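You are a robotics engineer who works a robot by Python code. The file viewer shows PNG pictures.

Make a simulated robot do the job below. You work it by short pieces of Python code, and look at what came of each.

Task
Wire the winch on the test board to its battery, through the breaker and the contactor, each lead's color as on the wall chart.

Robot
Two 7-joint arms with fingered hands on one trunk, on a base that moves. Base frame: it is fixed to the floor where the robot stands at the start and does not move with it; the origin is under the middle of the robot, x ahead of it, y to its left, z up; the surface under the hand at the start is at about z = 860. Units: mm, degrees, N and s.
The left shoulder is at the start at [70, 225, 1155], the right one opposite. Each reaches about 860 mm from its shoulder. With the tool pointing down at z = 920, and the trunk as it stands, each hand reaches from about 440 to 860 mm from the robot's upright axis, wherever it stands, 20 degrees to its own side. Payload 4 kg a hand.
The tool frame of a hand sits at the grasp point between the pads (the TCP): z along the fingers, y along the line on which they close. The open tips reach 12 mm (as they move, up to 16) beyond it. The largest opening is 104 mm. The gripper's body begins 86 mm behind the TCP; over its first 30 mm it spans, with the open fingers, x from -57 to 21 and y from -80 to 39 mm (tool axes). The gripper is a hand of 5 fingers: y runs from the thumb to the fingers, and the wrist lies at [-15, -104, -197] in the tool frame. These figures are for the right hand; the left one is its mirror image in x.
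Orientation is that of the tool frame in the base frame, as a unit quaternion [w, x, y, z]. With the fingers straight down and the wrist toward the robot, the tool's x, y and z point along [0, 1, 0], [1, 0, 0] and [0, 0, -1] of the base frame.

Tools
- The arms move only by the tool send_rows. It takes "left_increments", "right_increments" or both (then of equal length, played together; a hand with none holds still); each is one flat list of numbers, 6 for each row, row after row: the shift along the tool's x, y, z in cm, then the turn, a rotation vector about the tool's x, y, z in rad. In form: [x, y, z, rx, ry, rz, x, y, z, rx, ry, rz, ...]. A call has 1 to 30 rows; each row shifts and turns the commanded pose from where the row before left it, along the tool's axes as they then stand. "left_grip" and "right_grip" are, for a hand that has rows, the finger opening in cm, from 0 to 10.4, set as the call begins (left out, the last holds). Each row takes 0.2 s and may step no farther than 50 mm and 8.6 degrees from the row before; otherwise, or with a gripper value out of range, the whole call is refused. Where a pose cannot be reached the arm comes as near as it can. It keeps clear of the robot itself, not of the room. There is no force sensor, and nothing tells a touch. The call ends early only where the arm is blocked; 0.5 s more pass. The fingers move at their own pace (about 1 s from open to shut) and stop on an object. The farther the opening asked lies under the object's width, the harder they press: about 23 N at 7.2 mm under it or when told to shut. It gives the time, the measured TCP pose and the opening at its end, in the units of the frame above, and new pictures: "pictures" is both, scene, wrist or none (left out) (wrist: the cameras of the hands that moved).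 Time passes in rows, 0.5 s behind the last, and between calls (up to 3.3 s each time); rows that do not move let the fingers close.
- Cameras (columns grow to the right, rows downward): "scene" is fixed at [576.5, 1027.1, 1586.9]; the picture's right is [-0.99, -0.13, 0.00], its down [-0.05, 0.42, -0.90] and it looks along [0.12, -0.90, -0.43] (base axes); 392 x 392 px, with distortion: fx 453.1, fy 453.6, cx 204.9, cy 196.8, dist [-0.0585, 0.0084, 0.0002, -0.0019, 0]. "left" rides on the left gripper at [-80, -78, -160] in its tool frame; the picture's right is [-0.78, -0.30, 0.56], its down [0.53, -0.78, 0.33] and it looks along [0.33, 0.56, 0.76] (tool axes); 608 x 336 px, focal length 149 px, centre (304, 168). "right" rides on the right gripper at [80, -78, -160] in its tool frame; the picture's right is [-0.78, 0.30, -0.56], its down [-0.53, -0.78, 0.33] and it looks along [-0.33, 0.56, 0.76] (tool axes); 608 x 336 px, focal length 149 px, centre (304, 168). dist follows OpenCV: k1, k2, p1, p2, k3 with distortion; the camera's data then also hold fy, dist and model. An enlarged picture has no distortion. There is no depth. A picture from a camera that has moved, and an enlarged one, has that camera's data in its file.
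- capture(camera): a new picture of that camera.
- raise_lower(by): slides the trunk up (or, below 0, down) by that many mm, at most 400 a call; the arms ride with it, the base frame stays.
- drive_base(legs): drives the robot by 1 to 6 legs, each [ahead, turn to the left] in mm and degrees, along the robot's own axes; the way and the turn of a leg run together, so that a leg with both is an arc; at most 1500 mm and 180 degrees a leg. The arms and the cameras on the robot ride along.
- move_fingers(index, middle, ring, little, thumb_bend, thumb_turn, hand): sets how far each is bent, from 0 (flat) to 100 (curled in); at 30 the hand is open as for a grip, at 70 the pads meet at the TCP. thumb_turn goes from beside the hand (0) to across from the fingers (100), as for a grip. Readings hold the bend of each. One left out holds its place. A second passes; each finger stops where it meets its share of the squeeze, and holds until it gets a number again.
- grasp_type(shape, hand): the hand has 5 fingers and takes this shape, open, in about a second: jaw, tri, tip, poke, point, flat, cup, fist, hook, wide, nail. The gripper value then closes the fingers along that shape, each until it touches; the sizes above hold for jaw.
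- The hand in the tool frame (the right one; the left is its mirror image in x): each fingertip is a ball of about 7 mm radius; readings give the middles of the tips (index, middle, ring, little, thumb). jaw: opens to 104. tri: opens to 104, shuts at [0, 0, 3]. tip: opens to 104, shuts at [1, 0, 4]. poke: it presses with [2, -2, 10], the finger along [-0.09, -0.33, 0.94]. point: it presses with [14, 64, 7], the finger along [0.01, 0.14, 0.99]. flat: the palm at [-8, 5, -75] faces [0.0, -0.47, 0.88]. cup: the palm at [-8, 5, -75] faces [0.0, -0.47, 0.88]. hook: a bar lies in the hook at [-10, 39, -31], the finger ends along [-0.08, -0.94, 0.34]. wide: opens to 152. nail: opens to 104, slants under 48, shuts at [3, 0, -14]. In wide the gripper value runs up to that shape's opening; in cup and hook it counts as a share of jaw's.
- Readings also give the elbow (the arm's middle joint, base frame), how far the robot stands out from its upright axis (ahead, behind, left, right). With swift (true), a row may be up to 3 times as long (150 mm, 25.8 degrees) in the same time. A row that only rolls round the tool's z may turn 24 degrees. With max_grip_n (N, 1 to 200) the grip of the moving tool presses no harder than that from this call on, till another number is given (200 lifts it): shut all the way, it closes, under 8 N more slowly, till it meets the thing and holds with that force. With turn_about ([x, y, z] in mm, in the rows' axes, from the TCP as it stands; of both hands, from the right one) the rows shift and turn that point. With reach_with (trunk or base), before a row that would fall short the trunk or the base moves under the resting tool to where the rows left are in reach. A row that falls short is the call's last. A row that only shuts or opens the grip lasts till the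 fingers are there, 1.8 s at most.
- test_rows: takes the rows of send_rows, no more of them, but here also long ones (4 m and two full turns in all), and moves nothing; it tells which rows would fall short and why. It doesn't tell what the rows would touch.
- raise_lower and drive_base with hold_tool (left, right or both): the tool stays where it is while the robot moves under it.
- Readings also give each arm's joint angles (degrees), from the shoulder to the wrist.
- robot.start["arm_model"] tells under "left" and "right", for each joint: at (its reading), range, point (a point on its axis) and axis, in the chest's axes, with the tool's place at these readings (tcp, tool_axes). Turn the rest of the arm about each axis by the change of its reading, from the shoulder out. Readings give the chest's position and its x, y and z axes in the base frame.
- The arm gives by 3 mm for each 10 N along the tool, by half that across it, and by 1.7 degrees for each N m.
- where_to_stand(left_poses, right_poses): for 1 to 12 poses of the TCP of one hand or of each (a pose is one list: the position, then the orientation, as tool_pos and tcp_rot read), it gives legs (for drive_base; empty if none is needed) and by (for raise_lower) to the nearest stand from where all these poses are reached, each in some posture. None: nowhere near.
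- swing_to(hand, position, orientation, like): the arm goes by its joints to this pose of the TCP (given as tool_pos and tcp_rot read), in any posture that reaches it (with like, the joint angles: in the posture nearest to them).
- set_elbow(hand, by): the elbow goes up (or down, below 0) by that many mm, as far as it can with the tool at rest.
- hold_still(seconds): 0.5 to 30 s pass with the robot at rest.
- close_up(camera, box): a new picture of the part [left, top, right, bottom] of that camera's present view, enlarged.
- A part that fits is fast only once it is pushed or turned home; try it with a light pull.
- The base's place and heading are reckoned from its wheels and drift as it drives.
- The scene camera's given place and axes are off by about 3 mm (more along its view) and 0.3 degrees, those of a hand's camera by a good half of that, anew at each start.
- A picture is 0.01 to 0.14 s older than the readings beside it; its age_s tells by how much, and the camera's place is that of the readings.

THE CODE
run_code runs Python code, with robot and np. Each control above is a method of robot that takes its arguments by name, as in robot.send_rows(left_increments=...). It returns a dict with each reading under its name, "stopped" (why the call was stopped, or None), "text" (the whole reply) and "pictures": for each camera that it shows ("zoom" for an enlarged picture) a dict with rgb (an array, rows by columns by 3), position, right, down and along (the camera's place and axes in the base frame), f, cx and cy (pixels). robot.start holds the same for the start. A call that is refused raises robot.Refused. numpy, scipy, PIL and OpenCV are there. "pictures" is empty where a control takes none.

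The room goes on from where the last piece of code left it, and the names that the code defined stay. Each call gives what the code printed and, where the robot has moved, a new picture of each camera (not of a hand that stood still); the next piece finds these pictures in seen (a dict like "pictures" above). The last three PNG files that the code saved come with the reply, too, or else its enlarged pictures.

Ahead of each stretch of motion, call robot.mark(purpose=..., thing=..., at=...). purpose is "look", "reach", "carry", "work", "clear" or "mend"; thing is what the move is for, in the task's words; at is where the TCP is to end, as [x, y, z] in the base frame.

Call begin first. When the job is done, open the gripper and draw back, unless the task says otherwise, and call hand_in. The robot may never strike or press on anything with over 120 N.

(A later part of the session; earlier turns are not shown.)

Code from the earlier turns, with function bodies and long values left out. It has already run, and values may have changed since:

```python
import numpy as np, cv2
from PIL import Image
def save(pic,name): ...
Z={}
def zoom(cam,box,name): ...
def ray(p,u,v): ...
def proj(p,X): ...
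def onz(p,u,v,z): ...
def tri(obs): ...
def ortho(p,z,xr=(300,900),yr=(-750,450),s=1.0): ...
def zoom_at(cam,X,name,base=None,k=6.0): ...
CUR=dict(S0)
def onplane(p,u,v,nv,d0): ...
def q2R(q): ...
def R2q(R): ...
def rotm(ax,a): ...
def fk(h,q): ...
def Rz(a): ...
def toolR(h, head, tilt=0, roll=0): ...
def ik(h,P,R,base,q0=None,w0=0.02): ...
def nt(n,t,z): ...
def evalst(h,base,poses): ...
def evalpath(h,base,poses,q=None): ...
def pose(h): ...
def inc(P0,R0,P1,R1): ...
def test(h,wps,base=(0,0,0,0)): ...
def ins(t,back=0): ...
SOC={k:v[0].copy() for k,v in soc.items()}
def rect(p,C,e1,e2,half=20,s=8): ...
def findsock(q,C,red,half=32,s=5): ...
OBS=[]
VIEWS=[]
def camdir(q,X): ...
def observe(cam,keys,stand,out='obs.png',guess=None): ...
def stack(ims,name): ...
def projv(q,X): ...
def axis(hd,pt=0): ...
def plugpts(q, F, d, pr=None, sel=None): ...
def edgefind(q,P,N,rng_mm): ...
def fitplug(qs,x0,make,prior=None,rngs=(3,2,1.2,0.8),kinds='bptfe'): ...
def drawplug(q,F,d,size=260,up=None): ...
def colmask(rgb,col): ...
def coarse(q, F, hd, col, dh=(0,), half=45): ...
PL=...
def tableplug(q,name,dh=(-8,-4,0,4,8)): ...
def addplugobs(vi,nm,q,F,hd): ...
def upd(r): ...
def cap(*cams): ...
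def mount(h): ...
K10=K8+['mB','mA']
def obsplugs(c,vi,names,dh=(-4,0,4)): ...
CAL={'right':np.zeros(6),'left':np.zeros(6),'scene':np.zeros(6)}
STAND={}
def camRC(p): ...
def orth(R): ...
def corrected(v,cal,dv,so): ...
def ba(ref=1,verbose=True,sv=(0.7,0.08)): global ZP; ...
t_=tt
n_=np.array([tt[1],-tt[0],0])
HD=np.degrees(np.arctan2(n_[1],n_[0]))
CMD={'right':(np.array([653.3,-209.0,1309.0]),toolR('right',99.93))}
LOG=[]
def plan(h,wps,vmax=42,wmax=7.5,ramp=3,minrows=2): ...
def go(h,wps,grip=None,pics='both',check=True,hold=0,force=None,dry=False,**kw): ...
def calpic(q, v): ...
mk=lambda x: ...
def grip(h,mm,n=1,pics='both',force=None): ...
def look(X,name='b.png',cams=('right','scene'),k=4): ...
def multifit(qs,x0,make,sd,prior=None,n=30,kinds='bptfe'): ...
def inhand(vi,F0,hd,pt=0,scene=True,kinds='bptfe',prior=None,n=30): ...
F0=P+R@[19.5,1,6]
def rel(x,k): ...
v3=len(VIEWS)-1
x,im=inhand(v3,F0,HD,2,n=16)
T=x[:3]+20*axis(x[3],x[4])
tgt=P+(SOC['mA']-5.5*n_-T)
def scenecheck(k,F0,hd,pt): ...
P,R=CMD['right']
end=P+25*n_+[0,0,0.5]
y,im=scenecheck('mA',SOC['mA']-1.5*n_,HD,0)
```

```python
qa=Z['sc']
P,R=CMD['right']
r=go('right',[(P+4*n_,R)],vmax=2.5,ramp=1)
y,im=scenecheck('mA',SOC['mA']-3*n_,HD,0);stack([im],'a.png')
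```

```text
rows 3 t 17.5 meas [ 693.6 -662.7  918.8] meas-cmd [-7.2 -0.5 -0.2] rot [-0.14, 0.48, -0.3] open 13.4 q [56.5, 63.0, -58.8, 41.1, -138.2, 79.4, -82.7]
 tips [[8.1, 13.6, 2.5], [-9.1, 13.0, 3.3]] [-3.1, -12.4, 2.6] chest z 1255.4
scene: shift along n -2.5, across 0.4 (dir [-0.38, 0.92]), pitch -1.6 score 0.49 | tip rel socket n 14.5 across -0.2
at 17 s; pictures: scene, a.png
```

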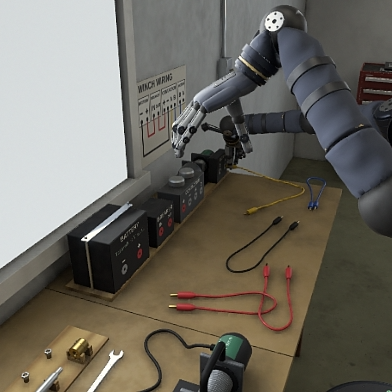

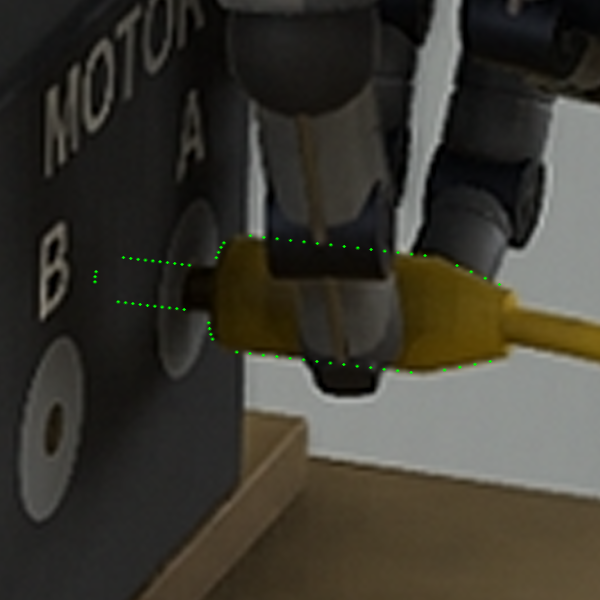

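```python
def newview(cam,stand):
    p=CUR[cam];v=dict(cam=cam,stand=stand,pic={k:a for k,a in p.items() if k!='rgb'});v['P'],v['R']=pose(cam);R,C=camRC(p);v['RC']=(orth(R),C);return v
vt=newview('right',1)
F0=SOC['mA']-5.5*n_
qs=[calpic(zoom_at('right',F0-15*n_,'ih_r'),vt),calpic(zoom_at('scene',F0,'ih_s'),VIEWS[2])]
xx,med,sc=multifit(qs,[*F0,HD,-1],lambda x:(x[:3],axis(x[3],x[4])),[1,1,1,2,2],None,12,'bt')
print(xx-[*SOC['mA'],HD,0],(xx[:3]-SOC['mA'])@n_,(xx[:3]-SOC['mA'])@t_,med,sc)
stack([np.hstack([drawplug(q,xx[:3],axis(xx[3],xx[4]),700) for q in qs])],'a.png')
Pm,Rm=pose('right');print('cam in cmd tool',CMD['right'][1].T@(vt['RC'][1]-CMD['right'][0]))
for v in VIEWS:
    if v['cam']=='right': print(v['R'].T@(v['RC'][1]-v['P']))
```

```text
[-5.2  4.   1.4  2.8 -0.2] -5.981162736718451 2.647637418631541 0.03446631890731156 0.32909457641833667
cam in cmd tool [  73.4  -75.4 -158.9]
[  80.1  -78.8 -161.7]
[  81.6  -79.  -159.3]
[  80.7  -79.3 -161.2]
[  81.1  -79.6 -160.5]
[  78.2  -76.  -160.1]
at 17 s; pictures: a.png
```

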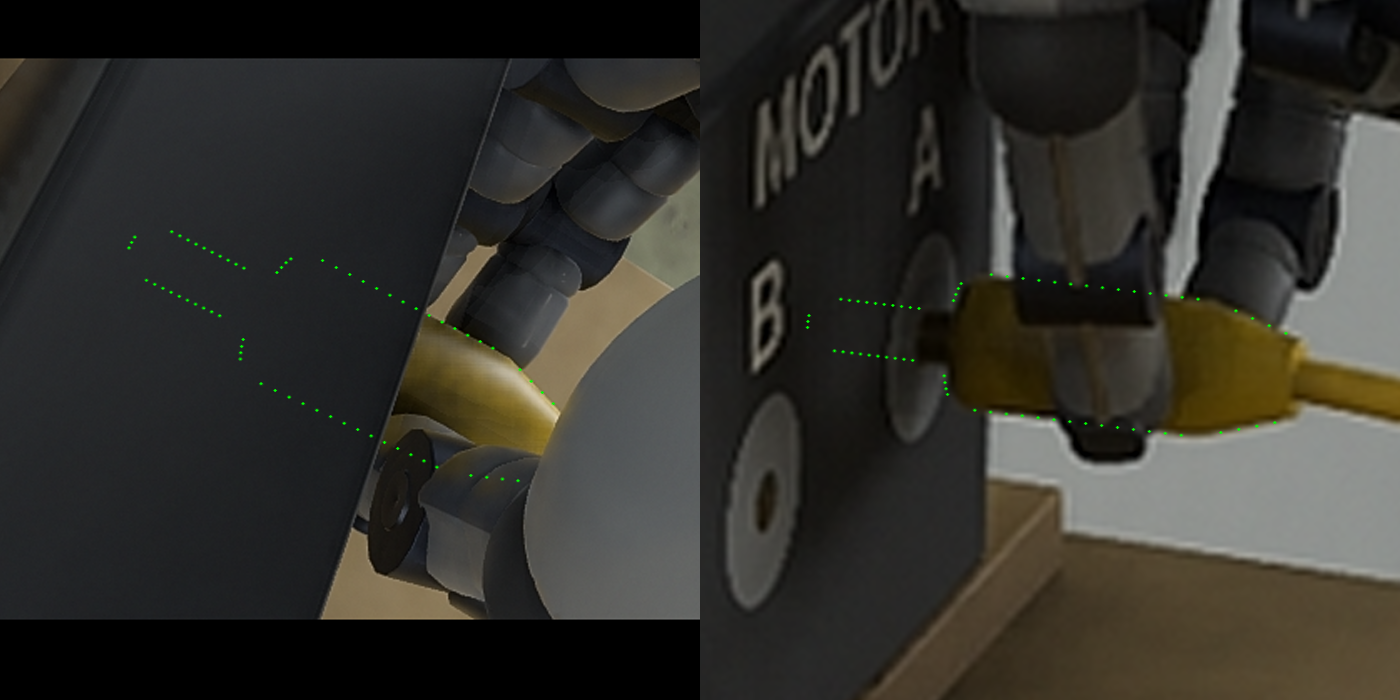

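```python
def gap(k,name='a.png',prev=None):
    q=calpic(zoom_at('scene',SOC[k]-15*n_,'gp'),VIEWS[2]);v=SOC[k]-q['position'];v/=np.linalg.norm(v)
    e2=np.cross(v,n_);e2/=np.linalg.norm(e2);e2*=np.sign(e2[2])
    im=rect(q,SOC[k]-20*n_,-n_,-e2,40,10)[200:600].copy()
    for s in range(-10,60,5): cv2.line(im,((s+20)*10,0),((s+20)*10,14 if s%10 else 30),(255,255,255) if s else (0,255,0),1)
    cv2.line(im,(0,200),(30,200),(0,255,0),1);cv2.line(im,(770,200),(800,200),(0,255,0),1)
    return im
g0=gap('mA')
P,R=CMD['right']
r=go('right',[(P-1.7*t_,R)],vmax=2.5,ramp=1)
g1=gap('mA');stack([g0,g1],'a.png')
```

```text
rows 2 t 18.1 meas [ 693.5 -662.9  918.8] meas-cmd [-6.9  1.  -0.2] rot [-0.24, 0.6, -0.19] open 13.8 q [56.5, 63.1, -58.8, 41.1, -138.1, 79.3, -82.8]
 tips [[8.2, 11.9, 3.0], [-9.6, 12.8, 3.6]] [-3.1, -12.4, 2.6] chest z 1255.4
at 18 s; pictures: scene, a.png
```

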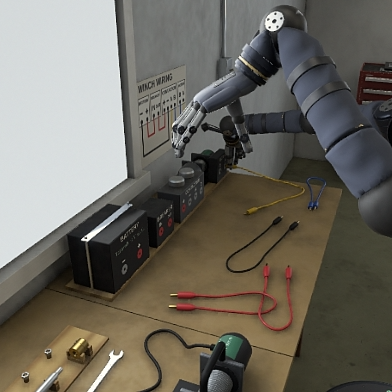

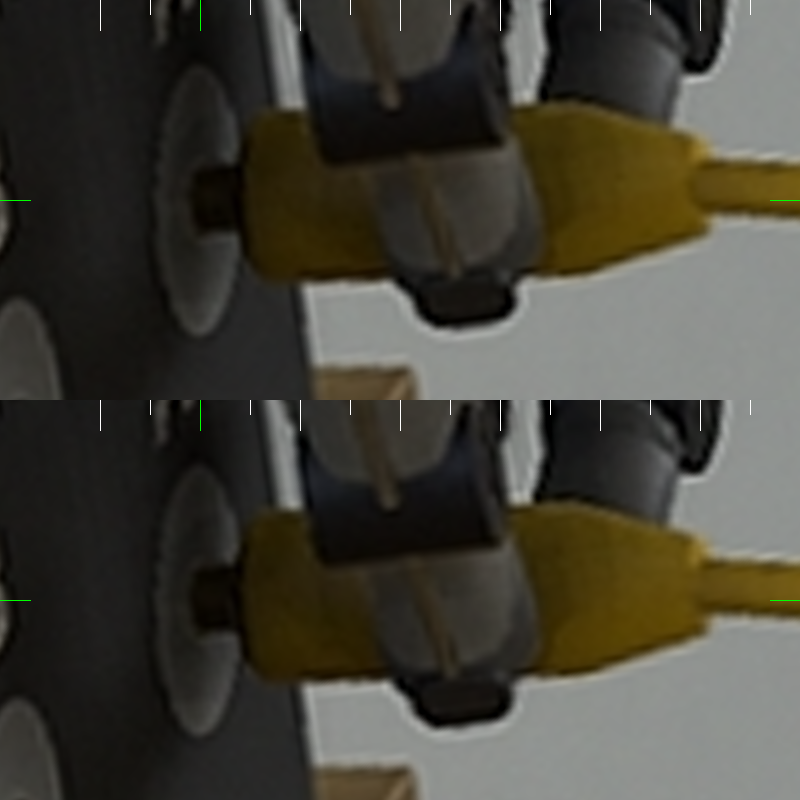

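```python
P,R=CMD['right'];P=P+0.8*t_+[0,0,-1.0]
Cx=P+R@[0,3,6.5]
def twisted(P,R,C,a):
    Q=rotm(n_,np.radians(a));return C+Q@(P-C),Q@R
r=go('right',[twisted(P,R,Cx,7),(P,R)],vmax=3,wmax=3,ramp=1)
g2=gap('mA');stack([g1,g2],'a.png');look(P+20*n_)
```

```text
rows 6 t 19.6 meas [ 694.5 -663.   918.5] meas-cmd [-6.1  0.1  0.5] rot [0.19, 0.32, -0.29] open 13.9 q [56.6, 63.0, -58.8, 40.8, -137.8, 79.0, -82.9]
 tips [[8.2, 11.9, 3.0], [-9.6, 12.8, 3.6]] [-1.2, -13.0, 2.1] chest z 1256.2
at 20 s; pictures: scene, a.png, b.png
```

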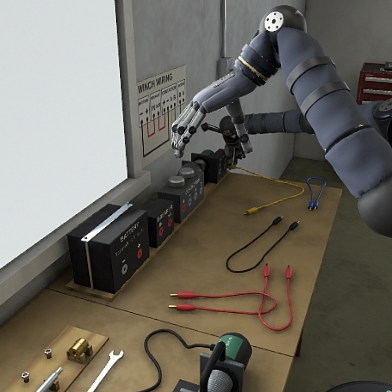

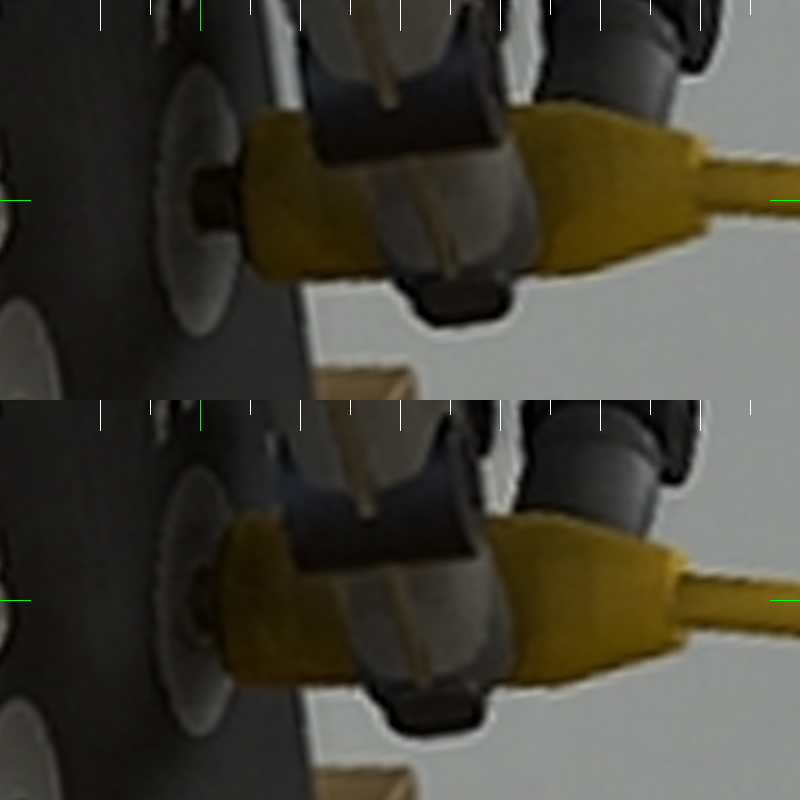

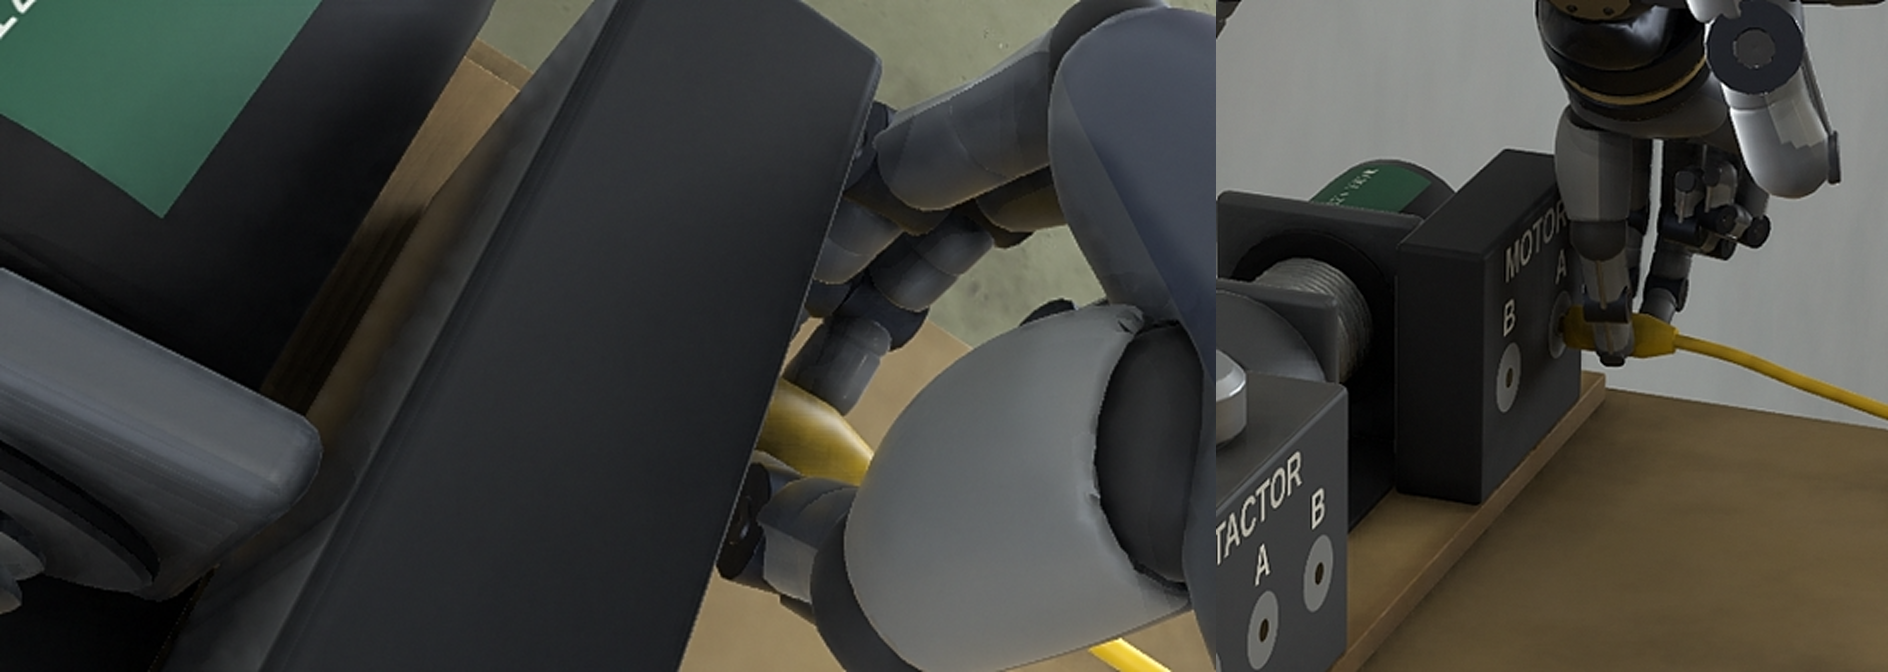

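```python
P,R=CMD['right'];P1=P+2.5*n_+[0,0,-0.5];P2=P+4*n_+[0,0,-0.5]
Cx=P1+R@[0,3,6.5]
r=go('right',[twisted(P1,R,Cx,-7),(P2,R)],vmax=3,wmax=3,ramp=1)
g3=gap('mA');stack([g2,g3],'a.png')
```

```text
rows 6 t 21.2 meas [ 698.6 -662.8  918.4] meas-cmd [-5.9  1.3  0.9] rot [-0.15, 0.48, -0.07] open 13.5 q [57.5, 62.0, -59.2, 39.0, -138.3, 78.5, -83.7]
 tips [[8.2, 11.9, 3.0], [-9.5, 11.7, 2.1]] [-1.2, -13.0, 2.1] chest z 1254.6
at 21 s; pictures: scene, right, a.png
```

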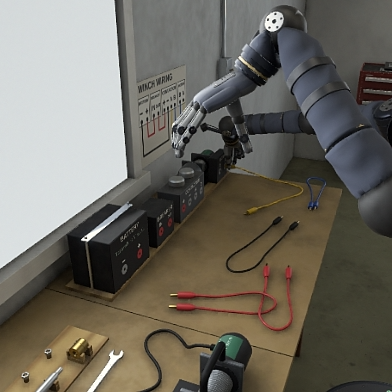

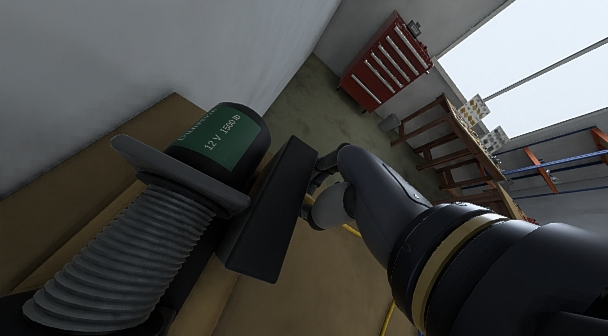

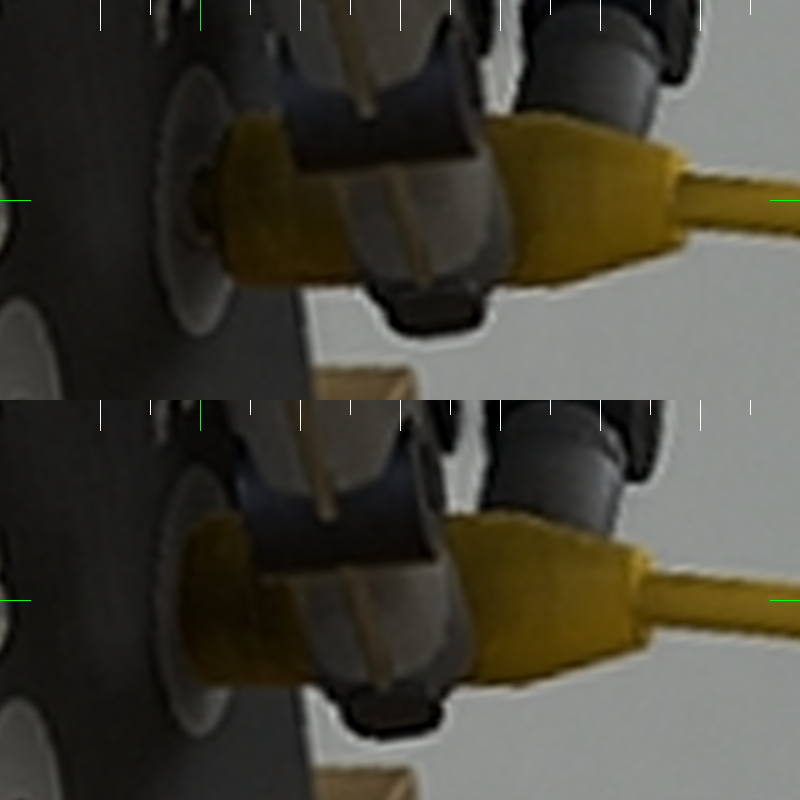

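```python
P,R=CMD['right']
robot.mark(purpose='work',thing='light pull on yellow plug in motor A',at=[float(a) for a in P-9*n_])
r=go('right',[(P-9*n_+[0,0,0.7],R)],vmax=4,ramp=1)
g4=gap('mA');stack([g3,g4],'a.png')
q=zoom('scene',[235,155,345,265],'b')
```

```text
rows 4 t 22.4 meas [ 695.7 -661.7  918.6] meas-cmd [-0.1  0.2  0.4] rot [0.02, -0.0, 0.28] open 13.7 q [56.0, 64.0, -59.0, 42.9, -137.4, 79.0, -82.1]
 tips [[8.3, 13.6, 3.2], [-9.2, 13.4, 3.0]] [0.8, -13.1, 1.8] chest z 1255.1
at 22 s; pictures: scene, a.png, b.png
```

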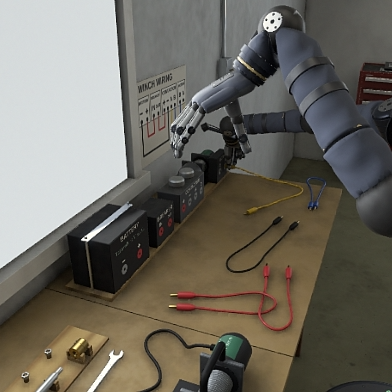

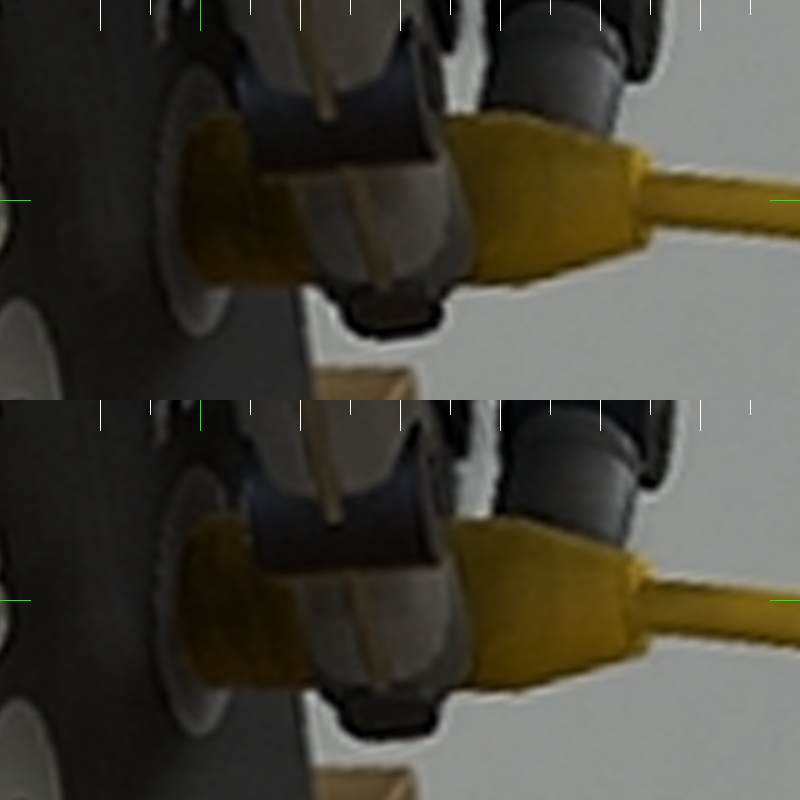

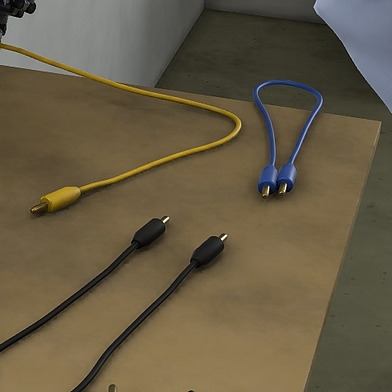

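```python
P,R=CMD['right']
r=go('right',[(P-2.5*n_,R)],vmax=4,ramp=1,minrows=1)
g5=gap('mA');stack([g4,g5],'a.png')
def sceneplug(nm,guess=None,hd=None,dh=range(-30,31,6)):
    if guess is not None: PL[nm]=(np.array([guess[0],guess[1],ZP]),hd)
    F,hd=PL[nm];F=np.array([F[0],F[1],ZP])
    q=calpic(zoom_at('scene',F-15*axis(hd),'sp'),VIEWS[2])
    sc,F,hd=coarse(q,F,hd,nm[0],dh,half=60)
    x,med,s=multifit([q],[F[0],F[1],hd],lambda x:(np.array([x[0],x[1],ZP]),axis(x[2])),[2,2,3],n=10)
    PL[nm]=(np.array([x[0],x[1],ZP]),x[2]);print(nm,PL[nm][0],'hd %.1f coarse %.2f score %.2f'%(x[2],sc,s));return drawplug(q,PL[nm][0],axis(x[2]),300)
def topview(name='b.png',xr=(280,900),yr=(-800,300),box=(120,130,392,392),tiles=2):
    acc=None
    w=(box[2]-box[0])/tiles;h=(box[3]-box[1])/tiles
    for i in range(tiles):
        for j in range(tiles):
            b=[int(box[0]+i*w),int(box[1]+j*h),int(box[0]+(i+1)*w),int(box[1]+(j+1)*h)]
            q=calpic(robot.close_up(camera='scene',box=b)['pictures']['zoom'],VIEWS[2]);im=ortho(q,ZP-4,xr,yr,1.25)
            acc=im if acc is None else np.where((cv2.erode((acc.sum(2)>0).astype(np.uint8),np.ones((5,5)))>0)[...,None],acc,np.maximum(im,acc))
    acc=acc.copy()
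    for xg in range(xr[0]+20,xr[1],100): cv2.putText(acc,str(xg),(2,int((xr[1]-xg)*1.25)+4),0,.45,(255,255,255),1)
    for yg in range(yr[0],yr[1],100): cv2.putText(acc,'|%d'%yg,(int((yr[1]-yg)*1.25)-2,14),0,.45,(255,255,255),1)
    Image.fromarray(acc).save(name)
topview()
stack([sceneplug('Y2')],'c.png')
```

```text
rows 2 t 23.3 meas [ 694.  -661.3  918.7] meas-cmd [ 0.7 -0.   0.5] rot [0.01, -0.0, 0.4] open 13.0 q [55.4, 64.7, -58.9, 44.3, -137.1, 79.2, -81.5]
 tips [[8.8, 13.2, 3.9], [-9.7, 12.2, 2.6]] [3.0, -12.9, 3.2] chest z 1255.1
numpy/_core/fromnumeric.py:3860: RuntimeWarning: Mean of empty slice.
  return _methods._mean(a, axis=axis, dtype=dtype,
numpy/_core/_methods.py:144: RuntimeWarning: invalid value encountered in scalar divide
  ret = ret.dtype.type(ret / rcount)
Y2 [ 633.5 -277.3  864.6] hd 41.0 coarse 0.00 score 0.00
at 23 s; pictures: scene, a.png, b.png, c.png
```

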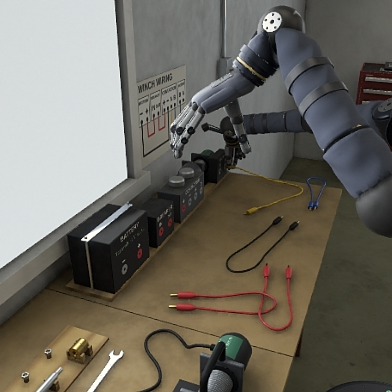

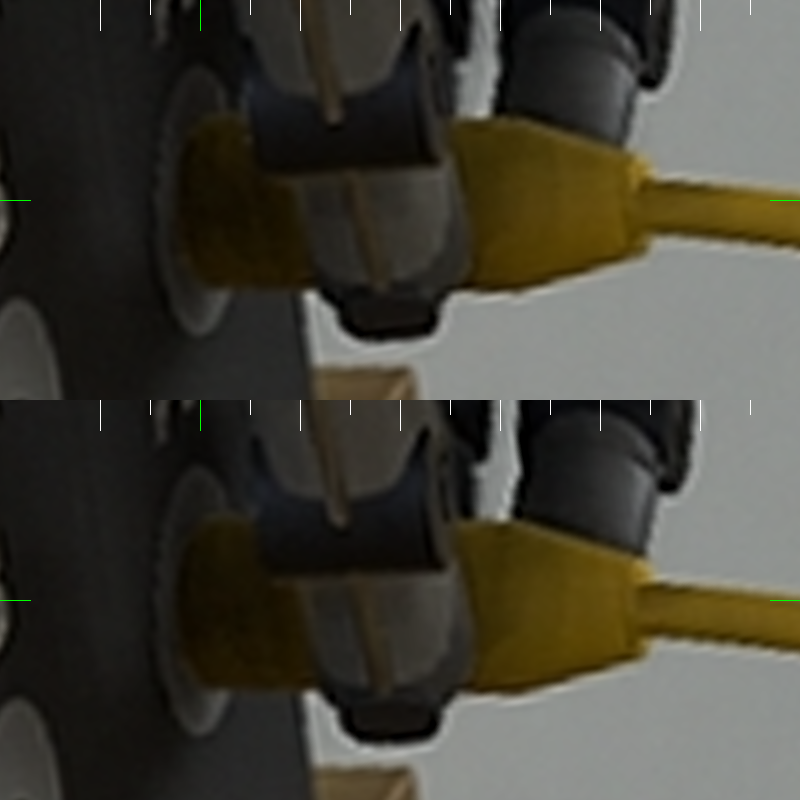

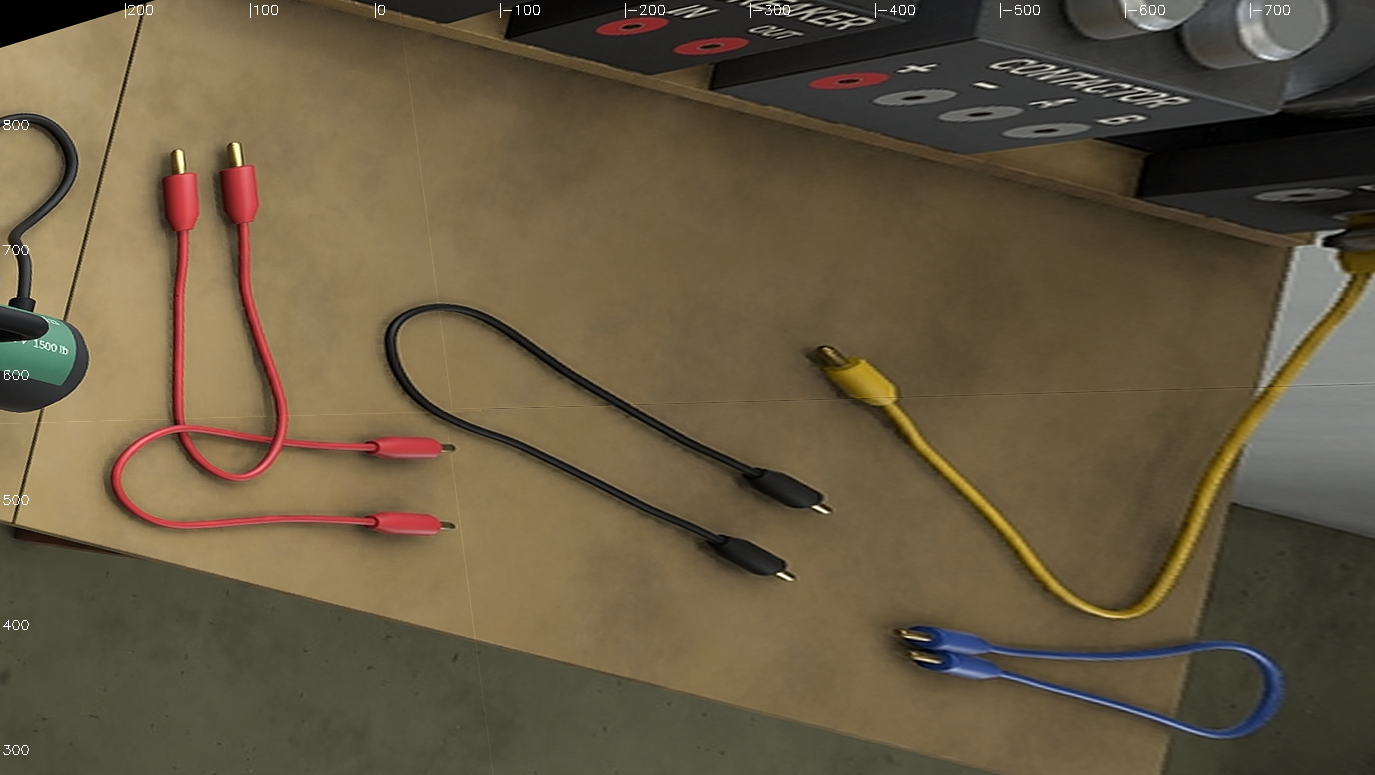

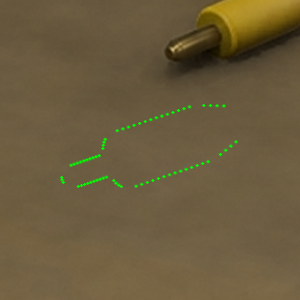

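```python
ims=[sceneplug('Y2',[610,-372],55)]
PL['B1']=(np.array([392,-440,ZP]),83);PL['B2']=(np.array([373,-450,ZP]),83)
for nm in['B1','B2']:
    F,hd=PL[nm];q=calpic(zoom_at('scene',F-15*axis(hd),'sp'),VIEWS[2])
    x,med,s=multifit([q],[F[0],F[1],hd],lambda x:(np.array([x[0],x[1],ZP]),axis(x[2])),[2,5,4],n=24)
    PL[nm]=(np.array([x[0],x[1],ZP]),x[2]);print(nm,x,s);ims.append(drawplug(q,PL[nm][0],axis(x[2]),300))
Image.fromarray(np.hstack(ims)).save('a.png')
def grasp_pose(nm,tilt=4,gb=21,dy=4.0,dz=5.7):
    F,hd=PL[nm];R=toolR('right',hd,tilt);G=F-gb*axis(hd)-dy*R[:,1];G[2]=ZP+dz;return G,R
G,RG=grasp_pose('Y2');P,R=CMD['right']
W1=[(P+[0,0,45]-8*n_,R),(0.5*(P+G)+[-10,0,75],toolR('right',20,4)),(G+[0,0,45],RG),(G,RG)]
go('right',W1,dry=True,vmax=40)
```

```text
Y2 [ 608.7 -364.1  864.6] hd 48.0 coarse 0.80 score 0.88
B1 [ 391.8 -431.4   80. ] 0.7039185935485159
B2 [ 373.3 -441.9   77.7] 0.7262480628477045
15 every row is in reach
right fingertips at the last pose, as now bent (base frame): [[606.0, -379.0, 867.0], [594.0, -392.0, 868.0], [567.0, -396.0, 934.0], [558.0, -405.0, 938.0], [583.0, -367.0, 868.0]]
at 23 s; pictures: scene, a.png
```

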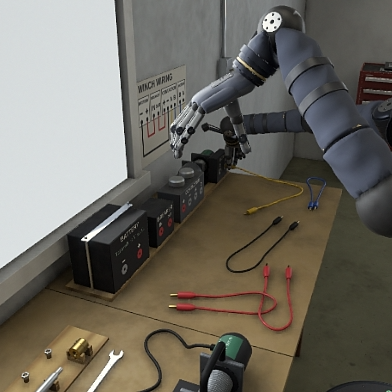

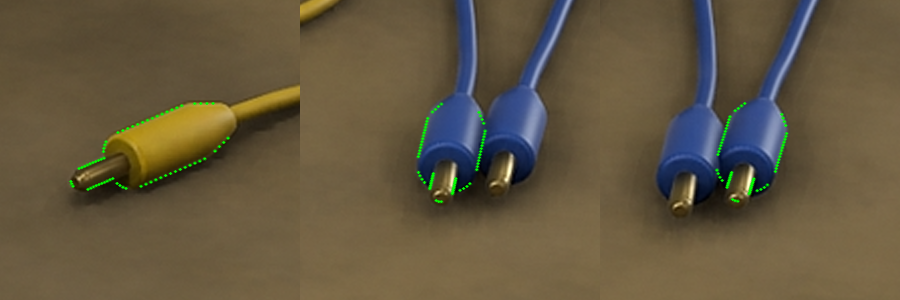

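```python
def release(thing,open_mm=34,up=45,back=8):
    P,R=CMD['right'];E=P+[0,0,up]-back*n_
    robot.mark(purpose='clear',thing=thing,at=[float(a) for a in E])
    rows,end,_=plan('right',[(P+[0,0,0.4*up]-0.15*back*n_,R),(E,R)],vmax=22,ramp=1.5)
    flat=[0.]*12+[a for r in rows for a in r]
    r=upd(robot.send_rows(right_increments=flat,right_grip=open_mm/10));CMD['right']=end
    print('released t',r['t'],'open',r['right_opening'],pose('right')[0]-end[0])
release('yellow plug in motor A')
robot.mark(purpose='reach',thing="yellow lead's second plug",at=[float(a) for a in G])
r=go('right',[(0.5*(P+G)+[-10,0,65],toolR('right',20,4)),(G+[0,0,28],RG)],vmax=40)
ims=[gap('mA')]
ims.append(observe('right',K10[:9],1));v4=len(VIEWS)-1
ims.append(sceneplug('Y2',dh=(-6,0,6)))
ims.append(obsplugs('right',v4,['Y2']));OBS[:]=[o for o in OBS if not(o['k']=='Y2#1')]
stack(ims,'a.png')
```

```text
released t 25.8 open 34.6 [-0.9 -1.7  0.4]
rows 12 t 28.5 meas [ 590.5 -378.   896.1] meas-cmd [-1.2 -1.  -2.2] rot [-0.27, -0.01, 0.02] open 34.6 q [34.7, 88.6, -67.8, 122.5, -151.7, 66.3, -70.0]
 tips [[8.7, 24.8, 3.8], [-10.0, 24.4, 3.8]] [0.1, -24.5, 2.6] chest z 1255.1
right c+ off(t,z)=-0.2 -2.3 sc 0.94 r 13.73 res 0.03 OK
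right c- off(t,z)=-0.6 -2.1 sc 0.92 r 13.70 res 0.05 OK
right cA off(t,z)=-0.8 -1.8 sc 0.92 r 13.67 res 0.03 OK
right cB off(t,z)=-0.9 -1.5 sc 0.92 r 13.65 res 0.01 OK
right mB off(t,z)=0.1 -0.3 sc 0.94 r 13.53 res 0.03 OK
Y2 [ 608.7 -364.1  864.6] hd 48.0 coarse 0.76 score 0.83
right Y2 [ 607.2 -365.   864.6] 49.0 sc 0.95 med 0.06 inl 0.96 True
at 28 s; pictures: scene, right, a.png
```

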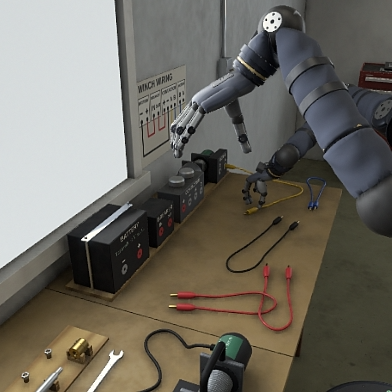

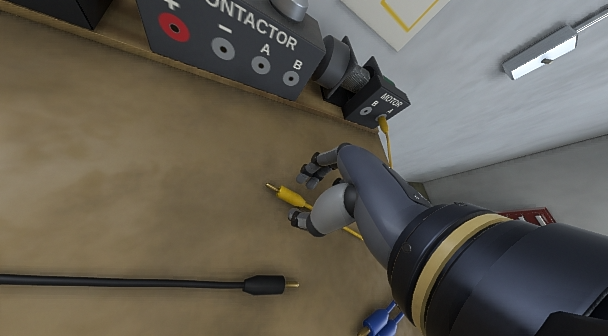

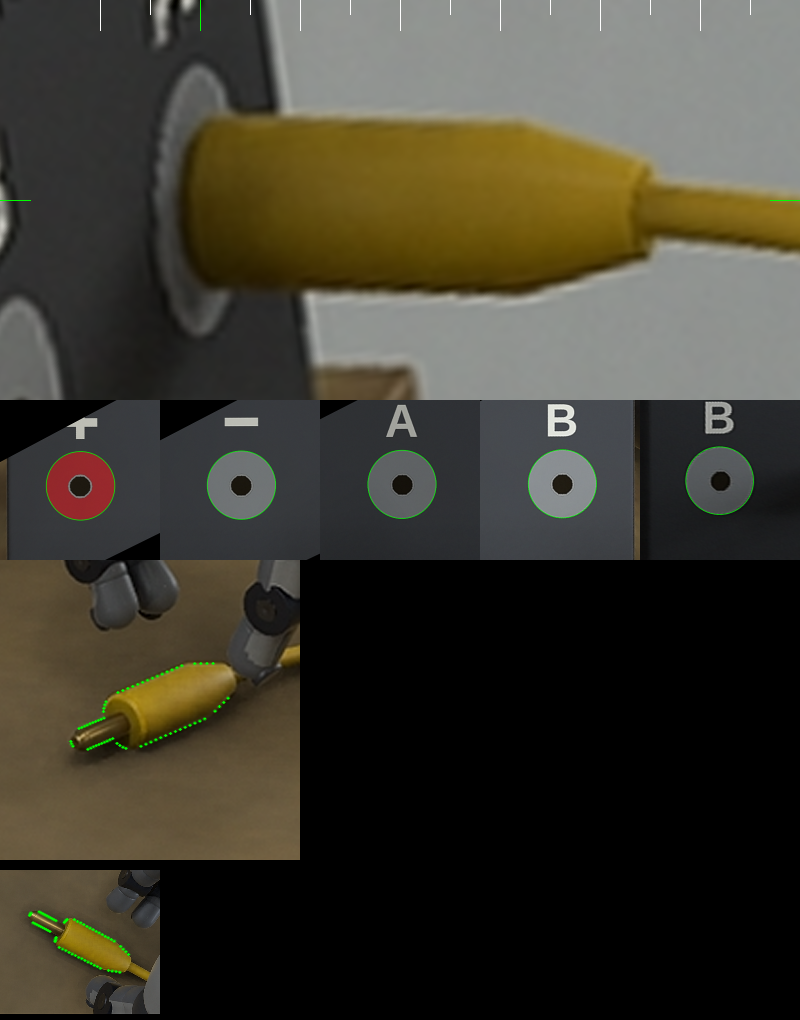

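```python
obsplugs('right',v4,['K1'])
ba(sv=(1.0,0.08))
MOUNT=np.array([80,-78,-160.])
def resid():
    P,R=CMD['right'];a=pose('right')[0]-P;b=CUR['right']['position']-R@MOUNT-P;print('resid tool',a,'cam',b);return 0.5*(a+b)
e=resid()
def handplug(nm,vi,dh=(-6,0,6),n=6):
    F,hd=PL[nm];F=np.array([F[0],F[1],ZP]);q=calpic(zoom_at('right',F-15*axis(hd),'hp'),VIEWS[vi])
    sc,F,hd=coarse(q,F,hd,nm[0],dh)
    x,med,s=multifit([q],[F[0],F[1],hd],lambda x:(np.array([x[0],x[1],ZP]),axis(x[2])),[1,1,2],n=n)
    PL[nm]=(np.array([x[0],x[1],ZP]),x[2]);print('hand',nm,PL[nm][0],'hd %.1f coarse %.2f score %.2f'%(x[2],sc,s));return drawplug(q,PL[nm][0],axis(x[2]),300)
handplug('Y2',v4);sceneplug('Y2',dh=(0,))
P,R=CMD['right'];Rv,Cv=corrected(VIEWS[v4],CAL['right'],VIEWS[v4]['dv'],None);print('map cam in cmd tool',R.T@(Cv-P))
for i,l in [(6,0),(7,2),(8,3)]:
    Rv,Cv=corrected(VIEWS[i],CAL['right'],VIEWS[i]['dv'],None);Pc,Rc=LOG[l]['cmd'];print(i,Rc.T@(Cv-Pc),VIEWS[i]['R'].T@(Cv-VIEWS[i]['P']))
```

```text
right K1 [ 498.7 -336.8  861.7] -117.8 sc 0.89 med 0.05 inl 0.93 True
rms 0.11 worst [(2, 'R1a#0', np.float64(0.46)), (3, 'K2#0', np.float64(0.29)), (3, 'Y2#0', np.float64(0.27)), (2, 'K2#0', np.float64(0.26))]
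right [-0.67 -1.59 -1.32 -0.07 -0.02  0.17] +- [1.05 0.93 1.27 0.09 0.07 0.09]
left [ 0.43 -0.43 -1.82  0.14 -0.02  0.23] +- [1.4  1.37 1.45 0.12 0.09 0.1 ]
scene [-0.03  5.83  0.09 -0.1  -0.1  -0.13] +- [2.2  1.63 2.53 0.03 0.08 0.08]
stands {0: array([-3.01,  0.93,  0.13])}
view 6 right [-0.01  1.24  0.35 -0.04  0.02 -0.05]
view 7 right [ 0.74  0.46 -1.21 -0.    0.04 -0.01]
view 8 right [-0.49 -0.73 -0.45  0.   -0.01  0.02]
view 9 right [-0.05  0.3   0.24 -0.04  0.01  0.11]
plug axis z 864.8 socket z 912.2 sd [0.93 0.9  1.69]
resid tool [-1.2 -1.  -2.2] cam [-3.   0.1 -1.3]
hand Y2 [ 608.3 -364.1  864.8] hd 48.7 coarse 0.96 score 0.94
Y2 [ 608.5 -364.5  864.8] hd 48.0 coarse 0.73 score 0.85
map cam in cmd tool [  79.5  -80.1 -159.7]
6 [  81.4  -80.  -161.7] [  81.7  -79.8 -161.7]
7 [  80.7  -80.1 -164.1] [  82.5  -80.1 -162.8]
8 [  79.8  -75.7 -161.1] [  80.9  -75.6 -161.5]
at 28 s; pictures: 255_zoom.png, 256_zoom.png, 257_zoom.png
```

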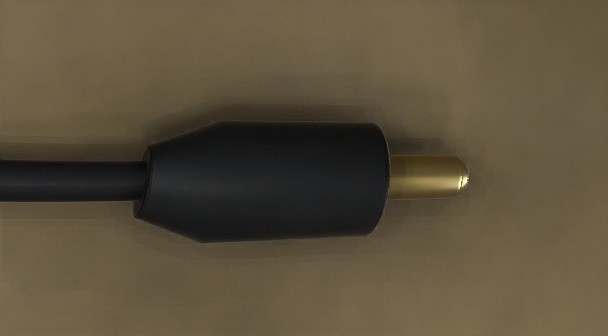

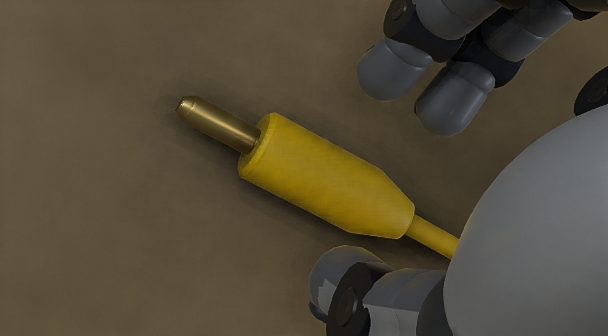

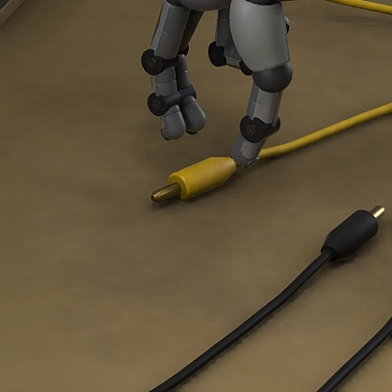

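```python
CM=np.array([80,-80,-160.])
def offset(vi):
    v=VIEWS[vi];Rv,Cv=corrected(v,CAL['right'],v['dv'],STAND.get(v['stand']));P,R=CMD['right'];return P-(Cv-R@CM)
def grasp_pose(nm,off=np.zeros(3),tilt=4,gb=21.5,dy=0.9,dz=7.3):
    F,hd=PL[nm];R=toolR('right',hd,tilt);G=F-gb*axis(hd)-dy*R[:,1];G[2]=ZP+dz;return G+off,R
off=offset(v4);print(off)
G,RG=grasp_pose('Y2',off)
r=go('right',[(G,RG)],vmax=16,ramp=1.5,pics=None)
r=grip('right',8)
look(G)
```

```text
[0.4 0.3 0.3]
rows 3 t 29.4 meas [ 592.  -380.5  872. ] meas-cmd [-1.8 -0.9 -0.4] rot [-0.38, -0.06, -0.01] open 34.7 q [32.8, 86.2, -69.1, 119.2, -154.9, 64.4, -68.3]
 tips [[8.7, 24.8, 3.8], [-8.9, 25.4, 4.2]] [0.1, -24.5, 2.6] chest z 1255.1
t 30.7 meas-cmd [-2.1 -0.6 -0.8] open 11.2 tips [[9.6, 11.0, 4.3], [-9.0, 12.5, 3.5]] [0.2, -13.5, 2.3] [66.0, 67.0, 99.0, 100.0, 64.0, 100.0]
at 31 s; pictures: scene, right, b.png
```

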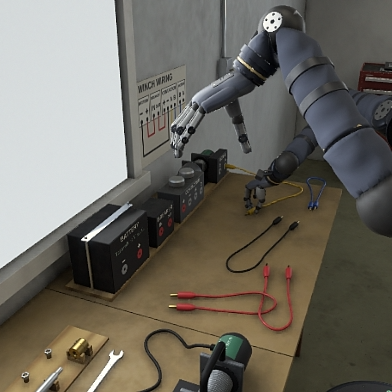

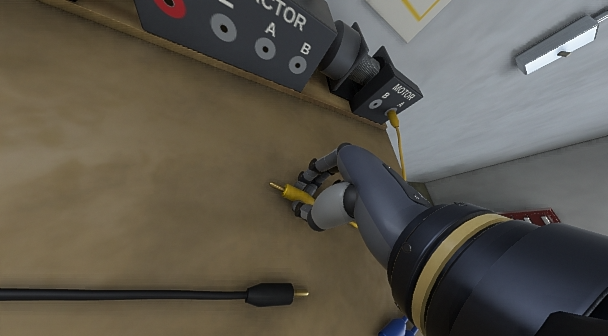

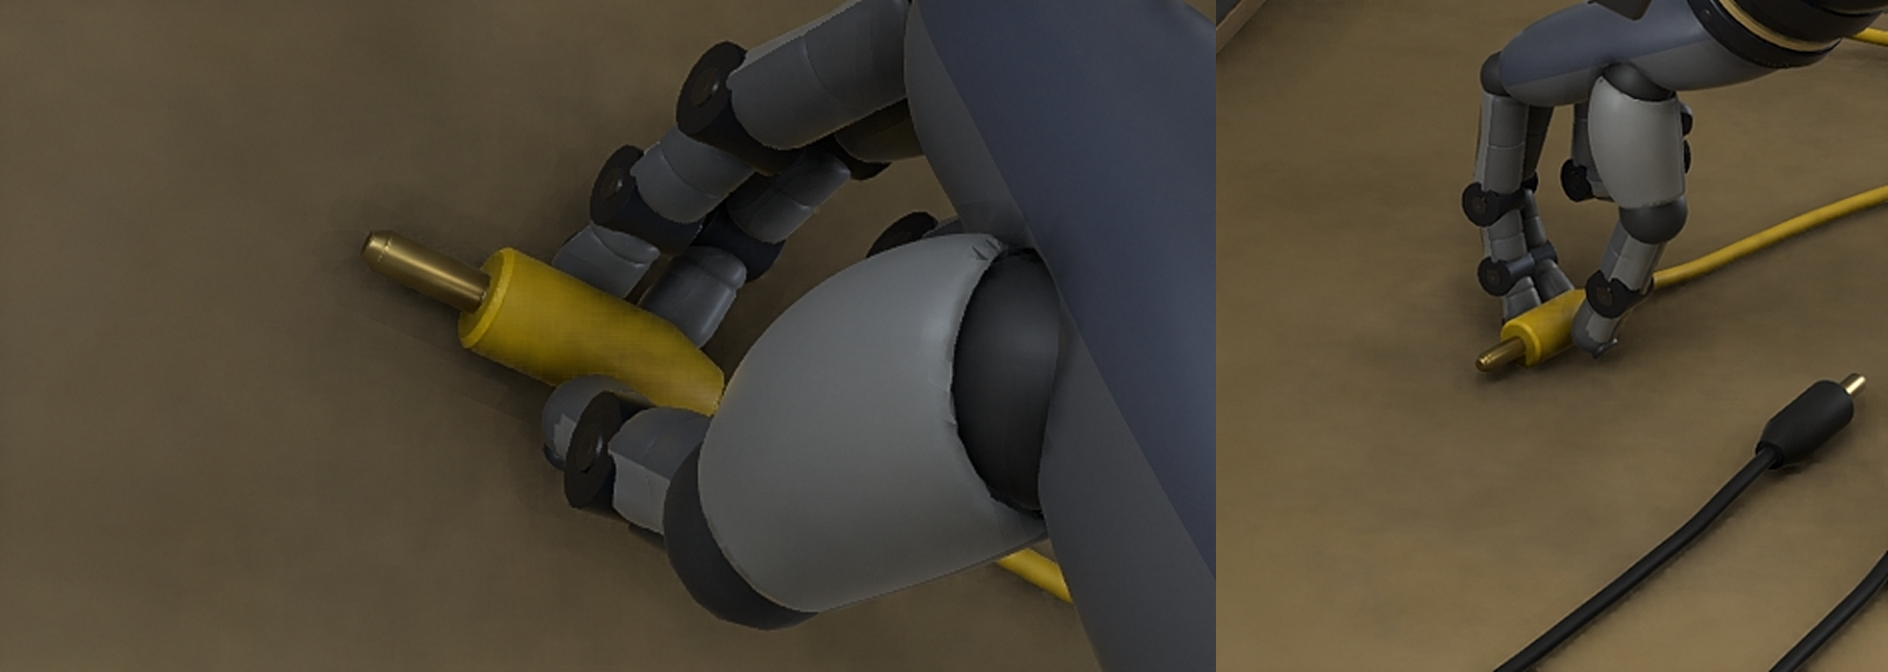

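```python
ims=[observe('right',['c-','cA','cB','mB'],1)];v5=len(VIEWS)-1
ba(sv=(1.0,0.08),verbose=False)
def report(x,vi):
    P,R=CMD['right'];Pci=P-offset(vi);d=R.T@axis(x[3],x[4])
    print('front in camera-implied tool',R.T@(x[:3]-Pci),'yaw in tool %.1f, pitch rel tool %.1f'%(np.degrees(np.arctan2(d[1],d[0])),-np.degrees(np.arcsin(d[2]))),'offset',offset(vi))
x,im=inhand(v5,PL['Y2'][0]+[0,0,2],PL['Y2'][1],3,n=16);report(x,v5);ims.append(im);stack(ims,'a.png')
```

```text
right c- off(t,z)=-0.9 0.4 sc 0.94 r 13.53 res 0.03 OK
right cA off(t,z)=-0.5 0.5 sc 0.94 r 13.52 res 0.02 OK
right cB off(t,z)=-0.2 0.5 sc 0.94 r 13.52 res 0.02 OK
right mB off(t,z)=1.7 0.8 sc 0.94 r 13.47 res 0.03 OK
plug F [ 605.6 -362.   865.5] hd 52.7 pitch -0.2 med 0.09 score 0.76
front in camera-implied tool [20.7 -2.6  8.7] yaw in tool -4.7, pitch rel tool -4.2 offset [ 0.4 -0.1 -0.3]
at 31 s; pictures: a.png
```

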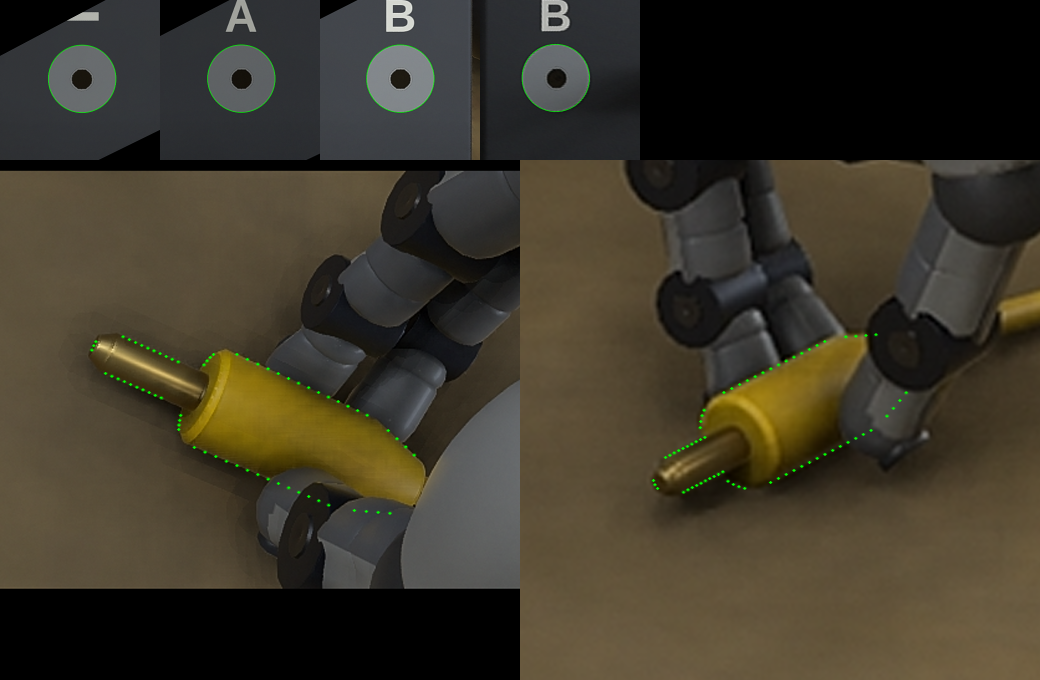

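```python
def inhand_tf(x,vi):
    P,R=CMD['right'];Pci=P-offset(vi);return R.T@(x[:3]-Pci),R.T@axis(x[3],x[4])
def align(Ft,dt,k,stand_off,Rn,off=np.zeros(3)):
    d=Rn@dt;ax=np.cross(d,n_);R=Rn if np.linalg.norm(ax)<1e-6 else rotm(ax,np.arcsin(np.linalg.norm(ax)))@Rn
    return SOC[k]-(stand_off+20)*n_-R@Ft+off,R
Ft,dt=inhand_tf(x,v5)
pre,RI=align(Ft,dt,'cA',62,toolR('right',HD,4),off=np.array([1.5,4,0]))
P,R=CMD['right'];print(P,pre)
robot.mark(purpose='carry',thing='yellow lead to contactor A',at=[float(a) for a in pre+82*n_])
r=go('right',[(P+[8,2,36],toolR('right',43,4)),(pre,RI)],vmax=28,wmax=7)
def aim(k,stand=1,extra=(),scene=True,shift=np.zeros(3)):
    ims=[observe('right',[k]+list(extra),stand,guess=lambda kk:SOC[kk]+shift)];vi=len(VIEWS)-1
    ba(sv=(1.0,0.08),verbose=False)
    P,R=CMD['right'];Pci=P-offset(vi);d=R@dt
    x,im=inhand(vi,Pci+R@Ft,np.degrees(np.arctan2(d[1],d[0])),np.degrees(np.arcsin(d[2])),n=16,scene=scene);report(x,vi);rel(x,k);ims.append(im);stack(ims,'a.png');return x,vi
x,v6=aim('cA',extra=['c+','c-','cB','mB'])
```

```text
[ 593.8 -379.6  872.4] [ 693.  -346.1  919.9]
rows 13 t 33.8 meas [ 692.  -347.3  919.9] meas-cmd [-1.  -1.2  0. ] rot [-0.26, -0.07, -0.05] open 10.7 q [61.5, 53.6, -72.3, 84.9, -129.5, 112.4, -33.6]
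 tips [[10.6, 11.1, 4.8], [-9.4, 11.7, 3.6]] [-0.2, -14.1, 2.5] chest z 1253.3
right cA off(t,z)=-2.6 -3.1 sc 0.23 r 13.26 res 0.88 rejected
right c+ off(t,z)=10.7 -0.7 sc 0.26 r 13.24 res 1.54 rejected
right c- off(t,z)=12.7 -3.8 sc 0.24 r 12.98 res 0.90 rejected
right cB off(t,z)=9.1 -4.5 sc 0.29 r 13.55 res 1.05 rejected
right mB off(t,z)=-16.3 16.2 sc 0.18 r 14.37 res 1.07 rejected
plug F [ 714.9 -350.4  915.6] hd -10.1 pitch 7.3 med 0.23 score 0.49
front in camera-implied tool [22.2 -5.5  7. ] yaw in tool -8.6, pitch rel tool 3.1 offset [ 1.4  2.2 -1.1]
tip rel socket n,t,z: -60.8 5.9 5.5   yaw 4.0 pitch 7.3
at 34 s; pictures: scene, right, a.png
```

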